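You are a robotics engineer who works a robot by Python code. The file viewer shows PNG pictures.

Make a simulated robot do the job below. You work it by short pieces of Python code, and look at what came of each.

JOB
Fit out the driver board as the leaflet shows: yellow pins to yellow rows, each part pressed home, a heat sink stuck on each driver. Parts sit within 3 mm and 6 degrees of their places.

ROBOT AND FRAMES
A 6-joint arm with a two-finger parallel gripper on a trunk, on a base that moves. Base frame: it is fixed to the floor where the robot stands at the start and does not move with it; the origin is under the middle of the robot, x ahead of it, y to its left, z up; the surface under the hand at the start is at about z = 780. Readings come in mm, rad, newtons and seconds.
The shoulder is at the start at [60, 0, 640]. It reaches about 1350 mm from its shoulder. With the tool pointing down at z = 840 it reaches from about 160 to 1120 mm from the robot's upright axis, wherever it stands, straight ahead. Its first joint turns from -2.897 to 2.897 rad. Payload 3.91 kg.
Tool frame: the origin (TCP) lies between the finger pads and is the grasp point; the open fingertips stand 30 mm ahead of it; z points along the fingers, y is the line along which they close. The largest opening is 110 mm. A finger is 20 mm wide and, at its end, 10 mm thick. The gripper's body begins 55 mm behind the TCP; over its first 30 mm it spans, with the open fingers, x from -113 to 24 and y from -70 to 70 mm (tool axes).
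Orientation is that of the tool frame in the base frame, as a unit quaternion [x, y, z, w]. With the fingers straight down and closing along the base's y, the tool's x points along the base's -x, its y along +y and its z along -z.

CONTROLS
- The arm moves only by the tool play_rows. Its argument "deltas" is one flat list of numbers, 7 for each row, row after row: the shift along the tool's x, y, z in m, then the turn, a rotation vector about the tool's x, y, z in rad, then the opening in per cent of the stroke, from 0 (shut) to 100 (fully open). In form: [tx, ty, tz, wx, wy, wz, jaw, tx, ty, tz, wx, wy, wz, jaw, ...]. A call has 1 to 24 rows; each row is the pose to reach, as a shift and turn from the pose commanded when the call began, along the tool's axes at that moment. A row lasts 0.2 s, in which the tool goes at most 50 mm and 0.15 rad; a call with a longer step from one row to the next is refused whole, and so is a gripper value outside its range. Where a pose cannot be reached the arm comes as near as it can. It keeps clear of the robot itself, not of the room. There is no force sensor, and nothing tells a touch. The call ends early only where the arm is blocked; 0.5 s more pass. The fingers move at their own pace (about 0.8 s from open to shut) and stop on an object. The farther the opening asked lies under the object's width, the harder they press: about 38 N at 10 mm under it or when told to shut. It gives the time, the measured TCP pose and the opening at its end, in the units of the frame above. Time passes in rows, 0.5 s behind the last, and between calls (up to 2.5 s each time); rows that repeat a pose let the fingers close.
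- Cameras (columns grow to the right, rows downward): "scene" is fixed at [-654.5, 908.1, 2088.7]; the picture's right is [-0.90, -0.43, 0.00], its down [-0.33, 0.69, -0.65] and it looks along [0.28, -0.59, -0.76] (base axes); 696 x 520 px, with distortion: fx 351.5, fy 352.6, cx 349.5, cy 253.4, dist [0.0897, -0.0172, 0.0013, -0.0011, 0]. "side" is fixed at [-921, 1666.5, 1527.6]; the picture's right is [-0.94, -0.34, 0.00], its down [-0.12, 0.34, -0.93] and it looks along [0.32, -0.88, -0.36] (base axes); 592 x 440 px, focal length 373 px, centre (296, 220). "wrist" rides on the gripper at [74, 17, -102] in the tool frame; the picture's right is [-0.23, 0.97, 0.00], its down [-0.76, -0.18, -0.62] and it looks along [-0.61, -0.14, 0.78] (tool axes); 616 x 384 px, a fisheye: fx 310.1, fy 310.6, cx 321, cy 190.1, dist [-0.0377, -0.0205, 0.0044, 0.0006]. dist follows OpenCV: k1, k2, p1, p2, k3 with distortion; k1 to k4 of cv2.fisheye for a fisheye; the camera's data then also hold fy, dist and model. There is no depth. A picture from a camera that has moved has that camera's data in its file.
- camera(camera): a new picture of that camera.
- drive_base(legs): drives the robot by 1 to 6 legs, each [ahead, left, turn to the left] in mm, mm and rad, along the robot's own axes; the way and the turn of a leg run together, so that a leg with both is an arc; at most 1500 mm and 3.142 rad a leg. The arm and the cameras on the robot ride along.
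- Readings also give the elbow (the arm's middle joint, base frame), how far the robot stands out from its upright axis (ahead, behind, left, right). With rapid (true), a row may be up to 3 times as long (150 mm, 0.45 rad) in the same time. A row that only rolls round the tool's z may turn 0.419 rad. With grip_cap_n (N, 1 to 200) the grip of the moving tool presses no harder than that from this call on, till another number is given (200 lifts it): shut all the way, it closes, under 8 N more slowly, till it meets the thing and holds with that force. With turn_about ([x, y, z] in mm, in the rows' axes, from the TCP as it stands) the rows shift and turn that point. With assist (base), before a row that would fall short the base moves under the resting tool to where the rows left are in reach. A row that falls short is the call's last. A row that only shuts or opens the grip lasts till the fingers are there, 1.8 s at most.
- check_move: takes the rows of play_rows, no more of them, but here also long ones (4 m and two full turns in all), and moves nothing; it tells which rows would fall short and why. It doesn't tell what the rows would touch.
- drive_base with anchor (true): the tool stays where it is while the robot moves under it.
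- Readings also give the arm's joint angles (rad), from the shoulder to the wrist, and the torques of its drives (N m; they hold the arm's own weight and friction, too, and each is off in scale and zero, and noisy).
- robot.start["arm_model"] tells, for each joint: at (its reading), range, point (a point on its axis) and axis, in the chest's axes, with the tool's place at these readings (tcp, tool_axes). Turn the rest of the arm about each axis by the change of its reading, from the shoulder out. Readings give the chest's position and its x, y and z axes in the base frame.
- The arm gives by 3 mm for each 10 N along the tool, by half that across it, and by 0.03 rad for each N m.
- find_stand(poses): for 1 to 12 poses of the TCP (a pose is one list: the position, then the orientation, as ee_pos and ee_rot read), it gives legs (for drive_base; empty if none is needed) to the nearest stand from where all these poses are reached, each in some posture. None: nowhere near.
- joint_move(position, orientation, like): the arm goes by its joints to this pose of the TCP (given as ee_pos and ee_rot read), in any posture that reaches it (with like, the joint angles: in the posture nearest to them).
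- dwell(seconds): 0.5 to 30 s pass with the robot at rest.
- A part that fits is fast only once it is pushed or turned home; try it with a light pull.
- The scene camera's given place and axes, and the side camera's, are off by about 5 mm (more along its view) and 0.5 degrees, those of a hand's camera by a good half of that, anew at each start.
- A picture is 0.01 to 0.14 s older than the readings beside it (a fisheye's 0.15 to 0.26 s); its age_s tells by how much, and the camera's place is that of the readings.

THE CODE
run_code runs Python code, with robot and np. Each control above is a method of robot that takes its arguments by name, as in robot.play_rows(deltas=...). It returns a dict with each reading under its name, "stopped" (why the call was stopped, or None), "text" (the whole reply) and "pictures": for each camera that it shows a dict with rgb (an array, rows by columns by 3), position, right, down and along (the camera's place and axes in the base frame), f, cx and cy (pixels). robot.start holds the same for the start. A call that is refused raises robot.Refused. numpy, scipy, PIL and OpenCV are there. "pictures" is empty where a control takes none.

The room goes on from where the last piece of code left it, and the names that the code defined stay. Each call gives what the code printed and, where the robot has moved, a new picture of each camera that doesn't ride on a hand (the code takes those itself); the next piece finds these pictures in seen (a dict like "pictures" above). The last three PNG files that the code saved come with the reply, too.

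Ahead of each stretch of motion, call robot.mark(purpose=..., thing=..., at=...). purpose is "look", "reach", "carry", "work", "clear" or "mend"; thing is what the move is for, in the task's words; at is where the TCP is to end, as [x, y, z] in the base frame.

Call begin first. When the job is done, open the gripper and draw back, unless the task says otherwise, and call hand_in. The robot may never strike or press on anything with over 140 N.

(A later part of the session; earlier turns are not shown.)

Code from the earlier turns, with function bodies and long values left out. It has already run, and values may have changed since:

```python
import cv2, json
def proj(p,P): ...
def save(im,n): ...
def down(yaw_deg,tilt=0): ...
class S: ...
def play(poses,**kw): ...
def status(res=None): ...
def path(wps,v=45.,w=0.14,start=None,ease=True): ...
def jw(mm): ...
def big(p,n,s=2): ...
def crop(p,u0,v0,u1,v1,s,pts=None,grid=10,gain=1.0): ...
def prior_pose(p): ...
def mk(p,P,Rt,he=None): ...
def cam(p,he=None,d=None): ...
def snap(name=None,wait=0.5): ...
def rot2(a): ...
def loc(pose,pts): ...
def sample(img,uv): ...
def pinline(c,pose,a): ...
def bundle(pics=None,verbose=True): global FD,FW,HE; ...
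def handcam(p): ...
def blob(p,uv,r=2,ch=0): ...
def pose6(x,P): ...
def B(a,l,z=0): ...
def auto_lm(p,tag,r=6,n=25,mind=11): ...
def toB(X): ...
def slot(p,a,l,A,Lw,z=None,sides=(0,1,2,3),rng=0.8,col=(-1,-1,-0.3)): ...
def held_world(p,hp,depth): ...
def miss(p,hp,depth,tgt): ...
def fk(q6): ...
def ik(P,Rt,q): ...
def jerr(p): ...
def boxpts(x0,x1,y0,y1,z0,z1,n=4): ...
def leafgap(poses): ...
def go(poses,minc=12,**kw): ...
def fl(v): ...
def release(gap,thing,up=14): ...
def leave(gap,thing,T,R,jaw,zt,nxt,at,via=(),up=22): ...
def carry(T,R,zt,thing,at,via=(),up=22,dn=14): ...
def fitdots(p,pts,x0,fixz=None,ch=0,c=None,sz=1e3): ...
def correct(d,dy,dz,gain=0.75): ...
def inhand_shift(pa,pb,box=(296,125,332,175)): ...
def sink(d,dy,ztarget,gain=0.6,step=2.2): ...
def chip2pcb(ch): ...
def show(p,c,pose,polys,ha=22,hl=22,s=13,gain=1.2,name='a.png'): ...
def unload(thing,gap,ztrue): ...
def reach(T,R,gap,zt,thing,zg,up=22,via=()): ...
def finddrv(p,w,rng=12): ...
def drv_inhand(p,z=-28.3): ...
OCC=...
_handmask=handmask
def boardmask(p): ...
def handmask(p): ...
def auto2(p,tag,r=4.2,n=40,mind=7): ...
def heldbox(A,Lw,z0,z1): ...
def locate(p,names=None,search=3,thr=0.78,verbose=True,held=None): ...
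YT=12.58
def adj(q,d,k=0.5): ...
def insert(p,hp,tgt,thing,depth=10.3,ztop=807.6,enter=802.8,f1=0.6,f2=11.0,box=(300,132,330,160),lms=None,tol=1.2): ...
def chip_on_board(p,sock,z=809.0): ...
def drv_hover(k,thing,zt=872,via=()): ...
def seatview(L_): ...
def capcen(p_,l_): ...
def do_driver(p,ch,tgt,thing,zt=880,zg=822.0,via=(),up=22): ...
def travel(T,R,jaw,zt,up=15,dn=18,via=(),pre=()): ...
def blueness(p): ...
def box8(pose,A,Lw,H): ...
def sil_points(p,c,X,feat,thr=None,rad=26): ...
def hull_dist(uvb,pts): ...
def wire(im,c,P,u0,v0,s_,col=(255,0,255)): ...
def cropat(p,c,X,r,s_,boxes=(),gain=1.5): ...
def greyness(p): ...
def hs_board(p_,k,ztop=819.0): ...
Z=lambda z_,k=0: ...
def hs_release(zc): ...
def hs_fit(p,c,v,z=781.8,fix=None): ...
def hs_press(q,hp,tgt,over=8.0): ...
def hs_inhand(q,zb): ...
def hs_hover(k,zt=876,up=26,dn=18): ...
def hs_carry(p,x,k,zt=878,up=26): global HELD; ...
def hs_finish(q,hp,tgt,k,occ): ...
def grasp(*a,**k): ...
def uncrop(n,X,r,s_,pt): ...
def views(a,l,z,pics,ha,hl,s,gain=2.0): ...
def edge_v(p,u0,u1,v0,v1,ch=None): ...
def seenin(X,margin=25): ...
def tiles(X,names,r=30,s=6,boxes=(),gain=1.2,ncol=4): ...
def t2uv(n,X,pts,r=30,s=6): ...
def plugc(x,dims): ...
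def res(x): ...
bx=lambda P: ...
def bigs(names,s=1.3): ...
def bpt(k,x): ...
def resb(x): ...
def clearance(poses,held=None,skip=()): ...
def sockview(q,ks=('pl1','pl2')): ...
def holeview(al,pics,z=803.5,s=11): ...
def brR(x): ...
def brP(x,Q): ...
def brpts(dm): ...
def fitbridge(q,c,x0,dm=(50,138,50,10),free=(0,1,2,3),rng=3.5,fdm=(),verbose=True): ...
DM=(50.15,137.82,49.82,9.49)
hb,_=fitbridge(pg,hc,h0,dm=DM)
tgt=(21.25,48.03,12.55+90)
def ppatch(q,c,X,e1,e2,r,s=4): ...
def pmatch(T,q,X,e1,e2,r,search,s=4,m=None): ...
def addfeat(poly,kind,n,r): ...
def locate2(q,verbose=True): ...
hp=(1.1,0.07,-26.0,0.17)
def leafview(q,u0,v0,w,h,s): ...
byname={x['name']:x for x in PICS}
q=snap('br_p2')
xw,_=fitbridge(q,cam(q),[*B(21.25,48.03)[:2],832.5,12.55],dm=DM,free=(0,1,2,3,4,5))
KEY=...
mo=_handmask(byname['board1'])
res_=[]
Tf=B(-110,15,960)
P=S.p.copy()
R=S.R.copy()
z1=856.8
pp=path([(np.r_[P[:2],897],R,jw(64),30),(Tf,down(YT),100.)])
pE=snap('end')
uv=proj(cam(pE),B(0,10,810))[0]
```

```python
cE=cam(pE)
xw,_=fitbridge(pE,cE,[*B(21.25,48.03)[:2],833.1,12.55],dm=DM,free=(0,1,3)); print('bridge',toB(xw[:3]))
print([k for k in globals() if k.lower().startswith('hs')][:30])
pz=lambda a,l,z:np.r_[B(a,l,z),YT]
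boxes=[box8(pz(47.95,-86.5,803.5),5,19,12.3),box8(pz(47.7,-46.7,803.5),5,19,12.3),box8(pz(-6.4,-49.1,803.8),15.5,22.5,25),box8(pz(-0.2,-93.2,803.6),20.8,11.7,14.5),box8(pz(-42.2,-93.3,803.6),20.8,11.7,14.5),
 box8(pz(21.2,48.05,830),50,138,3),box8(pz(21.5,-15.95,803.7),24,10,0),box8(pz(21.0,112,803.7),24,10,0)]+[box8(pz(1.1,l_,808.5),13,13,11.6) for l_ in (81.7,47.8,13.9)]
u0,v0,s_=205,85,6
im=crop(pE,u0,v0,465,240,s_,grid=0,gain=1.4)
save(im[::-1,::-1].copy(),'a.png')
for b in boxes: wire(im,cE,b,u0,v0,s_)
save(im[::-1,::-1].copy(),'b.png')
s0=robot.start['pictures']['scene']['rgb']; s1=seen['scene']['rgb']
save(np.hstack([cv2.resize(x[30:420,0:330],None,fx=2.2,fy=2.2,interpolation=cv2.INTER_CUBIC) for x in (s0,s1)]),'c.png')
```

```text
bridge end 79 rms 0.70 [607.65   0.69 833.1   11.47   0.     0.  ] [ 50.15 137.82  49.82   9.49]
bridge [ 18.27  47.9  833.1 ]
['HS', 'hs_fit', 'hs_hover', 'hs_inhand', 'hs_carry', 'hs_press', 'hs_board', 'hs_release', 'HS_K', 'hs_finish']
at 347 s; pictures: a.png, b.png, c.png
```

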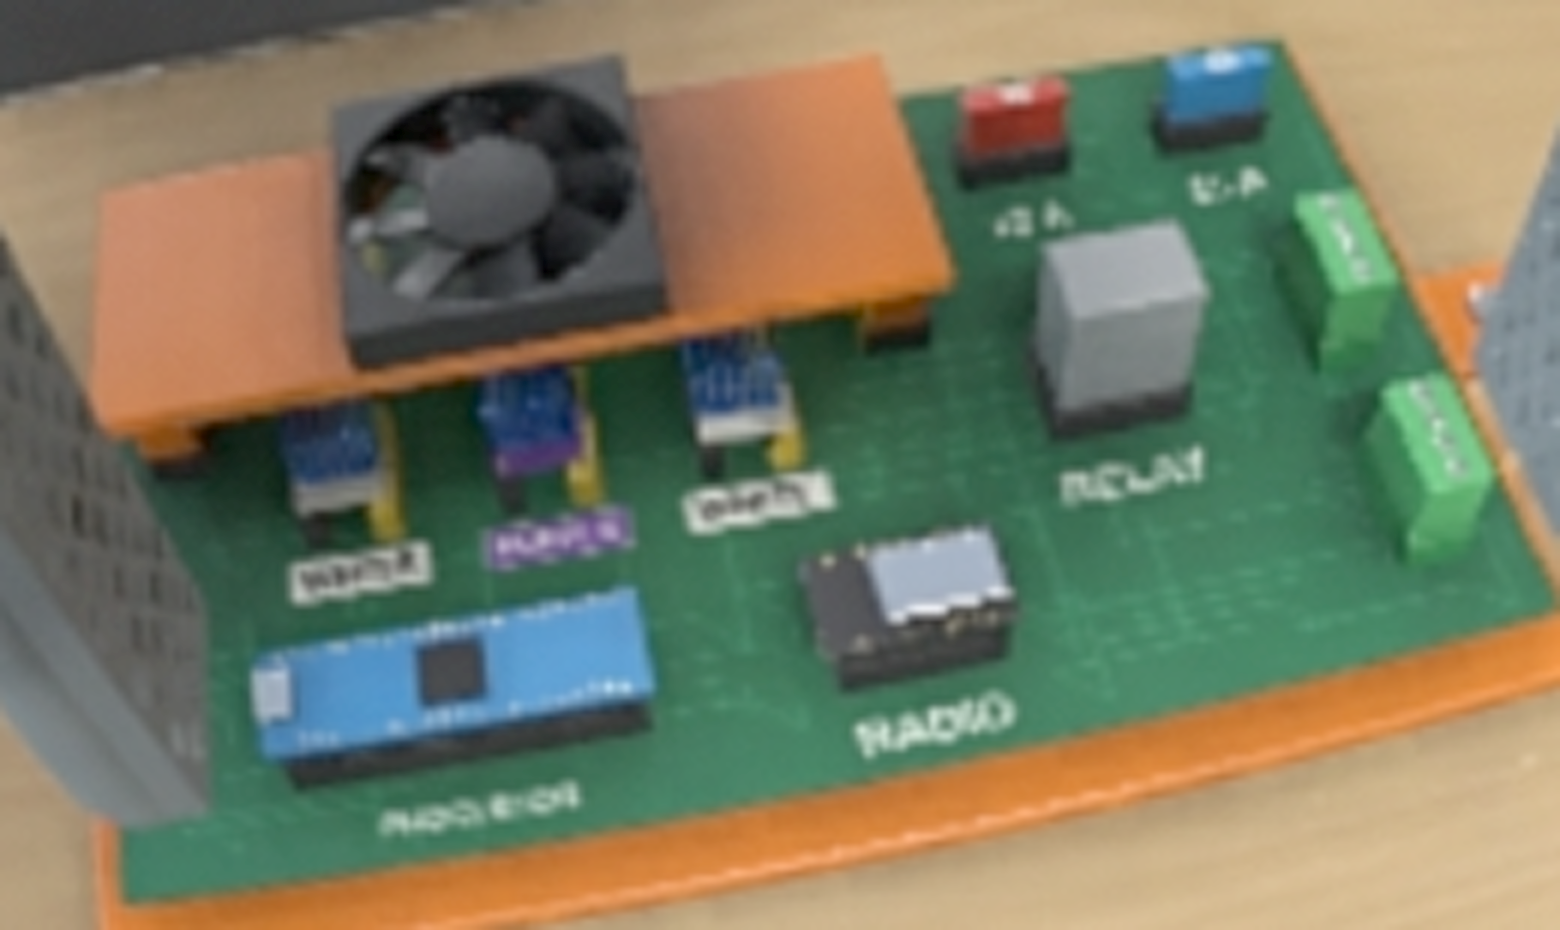

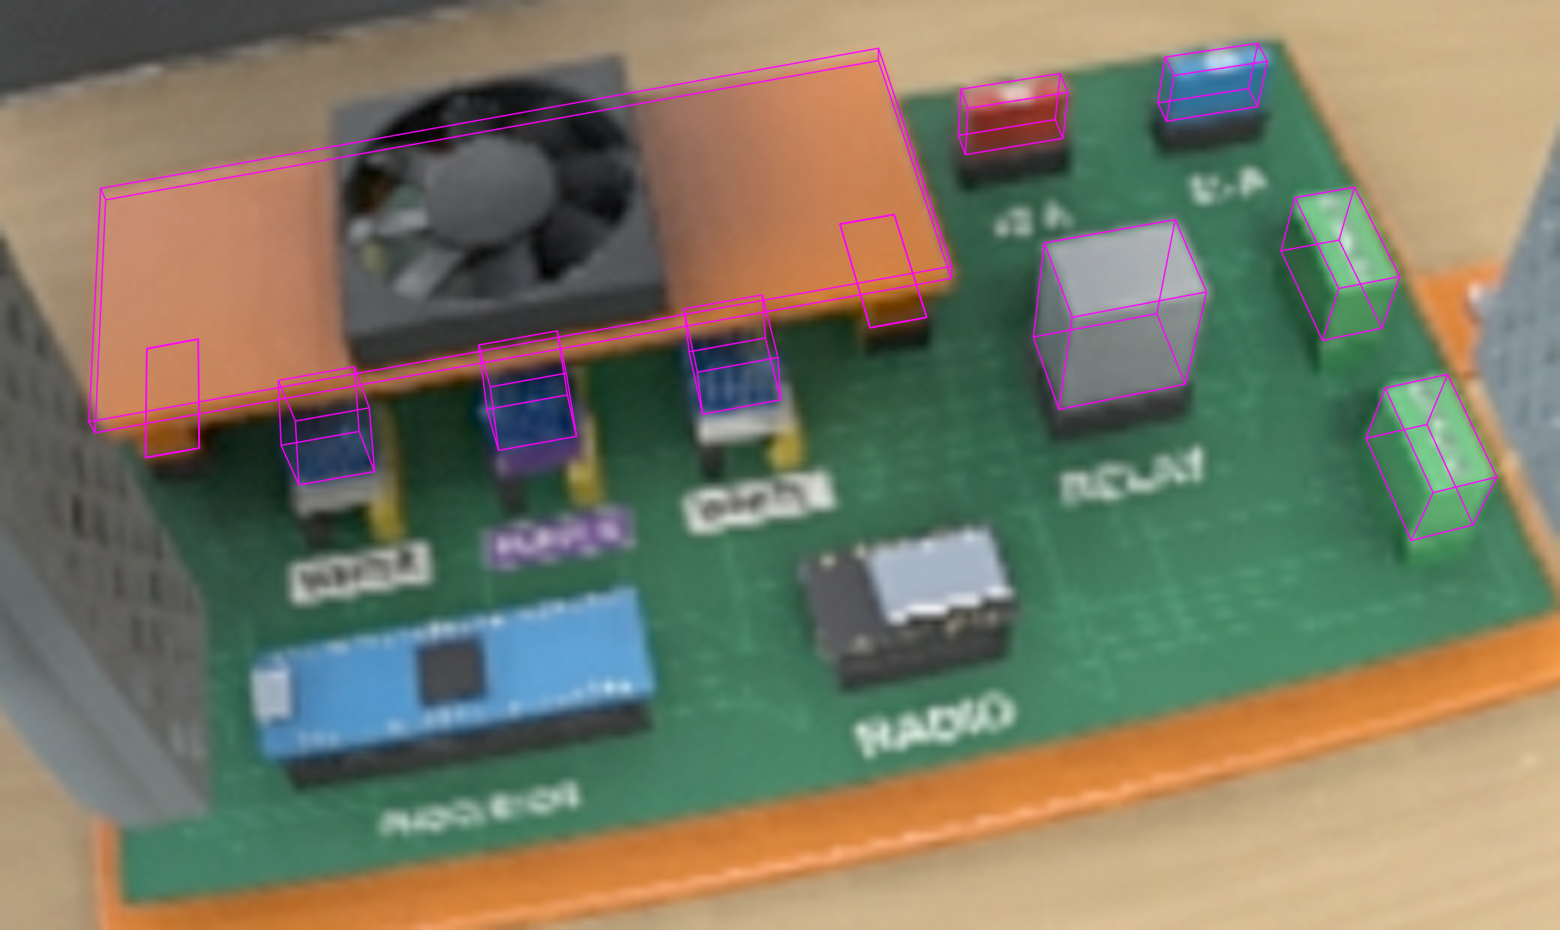

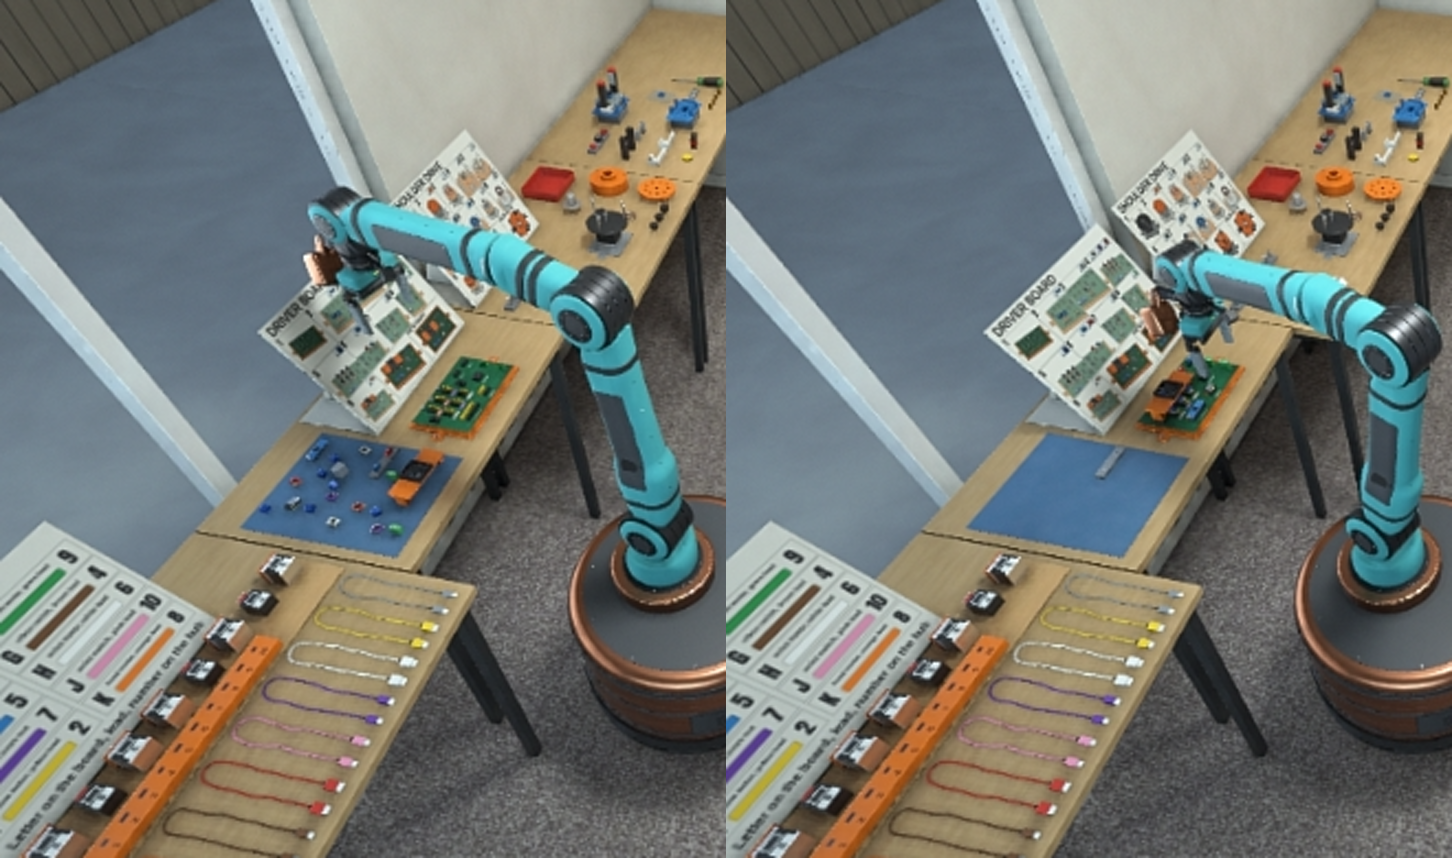

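```python
img=pE['rgb'].astype(np.float32)
def edge_off(Xs,n,col,rng=4):
    off=np.arange(-rng,rng+.01,0.1); P=np.array(Xs)[None]+off[:,None,None]*np.array(n)
    pr=sample(img,proj(cE,P.reshape(-1,3)).reshape(len(off),-1,2)).mean(1)@np.array(col,float)
    g=-np.gradient(cv2.GaussianBlur(pr[:,None],(1,0),sigmaX=0.01,sigmaY=4,borderType=cv2.BORDER_REPLICATE)[:,0]); return round(off[g.argmax()],2)
ea=np.r_[rot2(YT)[:,0],0]; el=np.r_[rot2(YT)[:,1],0]; ez=np.array([0,0,1.]); bp=pz(21.2,48.05,833.1)
for nm,ls in (('right',np.linspace(-66,-45,15)),('left',np.linspace(45,66,15))):
    print(nm,'far top edge (a)',edge_off(loc(bp,[[25,l_,0] for l_ in ls]),ea,(1,-1,0)),
      'near lower edge (down)',edge_off(loc(bp,[[-25,l_*0.45+np.sign(l_)*25,-3] for l_ in ls]),-ez,(1,-0.5,0),5))
print('ends',edge_off(loc(bp,[[a_,-69,0] for a_ in np.linspace(-15,10,15)]),-el,(1,-0.5,0)),edge_off(loc(bp,[[a_,69,0] for a_ in np.linspace(-5,20,15)]),el,(1,-1,0)))
print('fan far top edge',edge_off(loc(bp,[[25,l_,9.5] for l_ in np.linspace(-20,20,15)]),ea,(-1,-1,-1)))
print('fan near foot',edge_off(loc(bp,[[-25,l_,0] for l_ in np.linspace(-20,20,15)]),ez,(1,0,0)))
for nm,al in (('R',(21.5,-15.95)),('L',(21.0,112))):
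    print('leg',nm,'foot vs socket top (down)',edge_off(loc(pz(*al,803.7),[[-12,l_,0] for l_ in np.linspace(-3,3,9)]),-ez,(1,0,0)),
      'socket foot (down)',edge_off(loc(pz(*al,795.1),[[-12,l_,0] for l_ in np.linspace(-3,3,9)]),ez,(0,1,0)))
print('relay far top edge',edge_off(loc(pz(-6.4,-49.1,829),[[7.75,l_,0] for l_ in np.linspace(-8,8,9)]),ea,(1,0,1)),'relay foot',edge_off(loc(pz(-6.4,-49.1,803.7),[[-7.75,l_,0] for l_ in np.linspace(-8,8,9)]),-ez,(1,1,1)))
save(np.hstack([cropat(pE,cE,B(9,l_,808),16,18,[box8(pz(a_,l_,795.1),24,12,8.6),box8(pz(a_,l_,803.7),24,10,26)],1.8)[::-1,::-1] for a_,l_ in ((21.0,112),(21.5,-15.95))]),'a.png')
```

```text
right far top edge (a) -1.3 near lower edge (down) 2.2
left far top edge (a) -0.9 near lower edge (down) 2.4
ends -0.2 -0.1
fan far top edge -1.7
fan near foot -0.4
leg R foot vs socket top (down) 0.7 socket foot (down) 0.2
leg L foot vs socket top (down) 0.7 socket foot (down) 0.0
relay far top edge -0.2 relay foot 0.2
at 347 s; pictures: a.png
```

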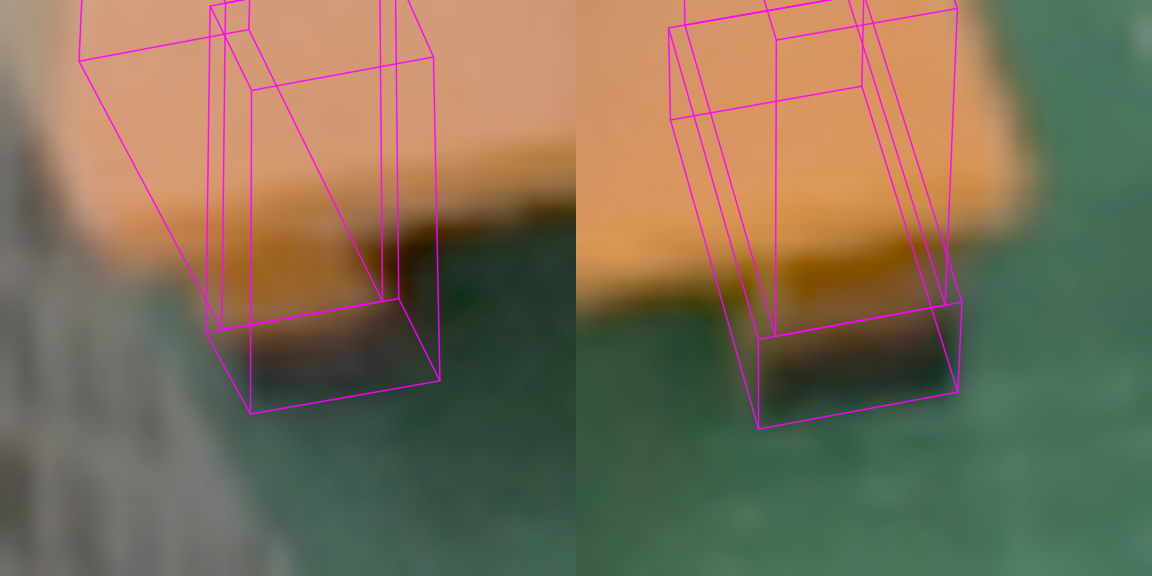

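Request:
hand_in()

```text
Handed in.
```

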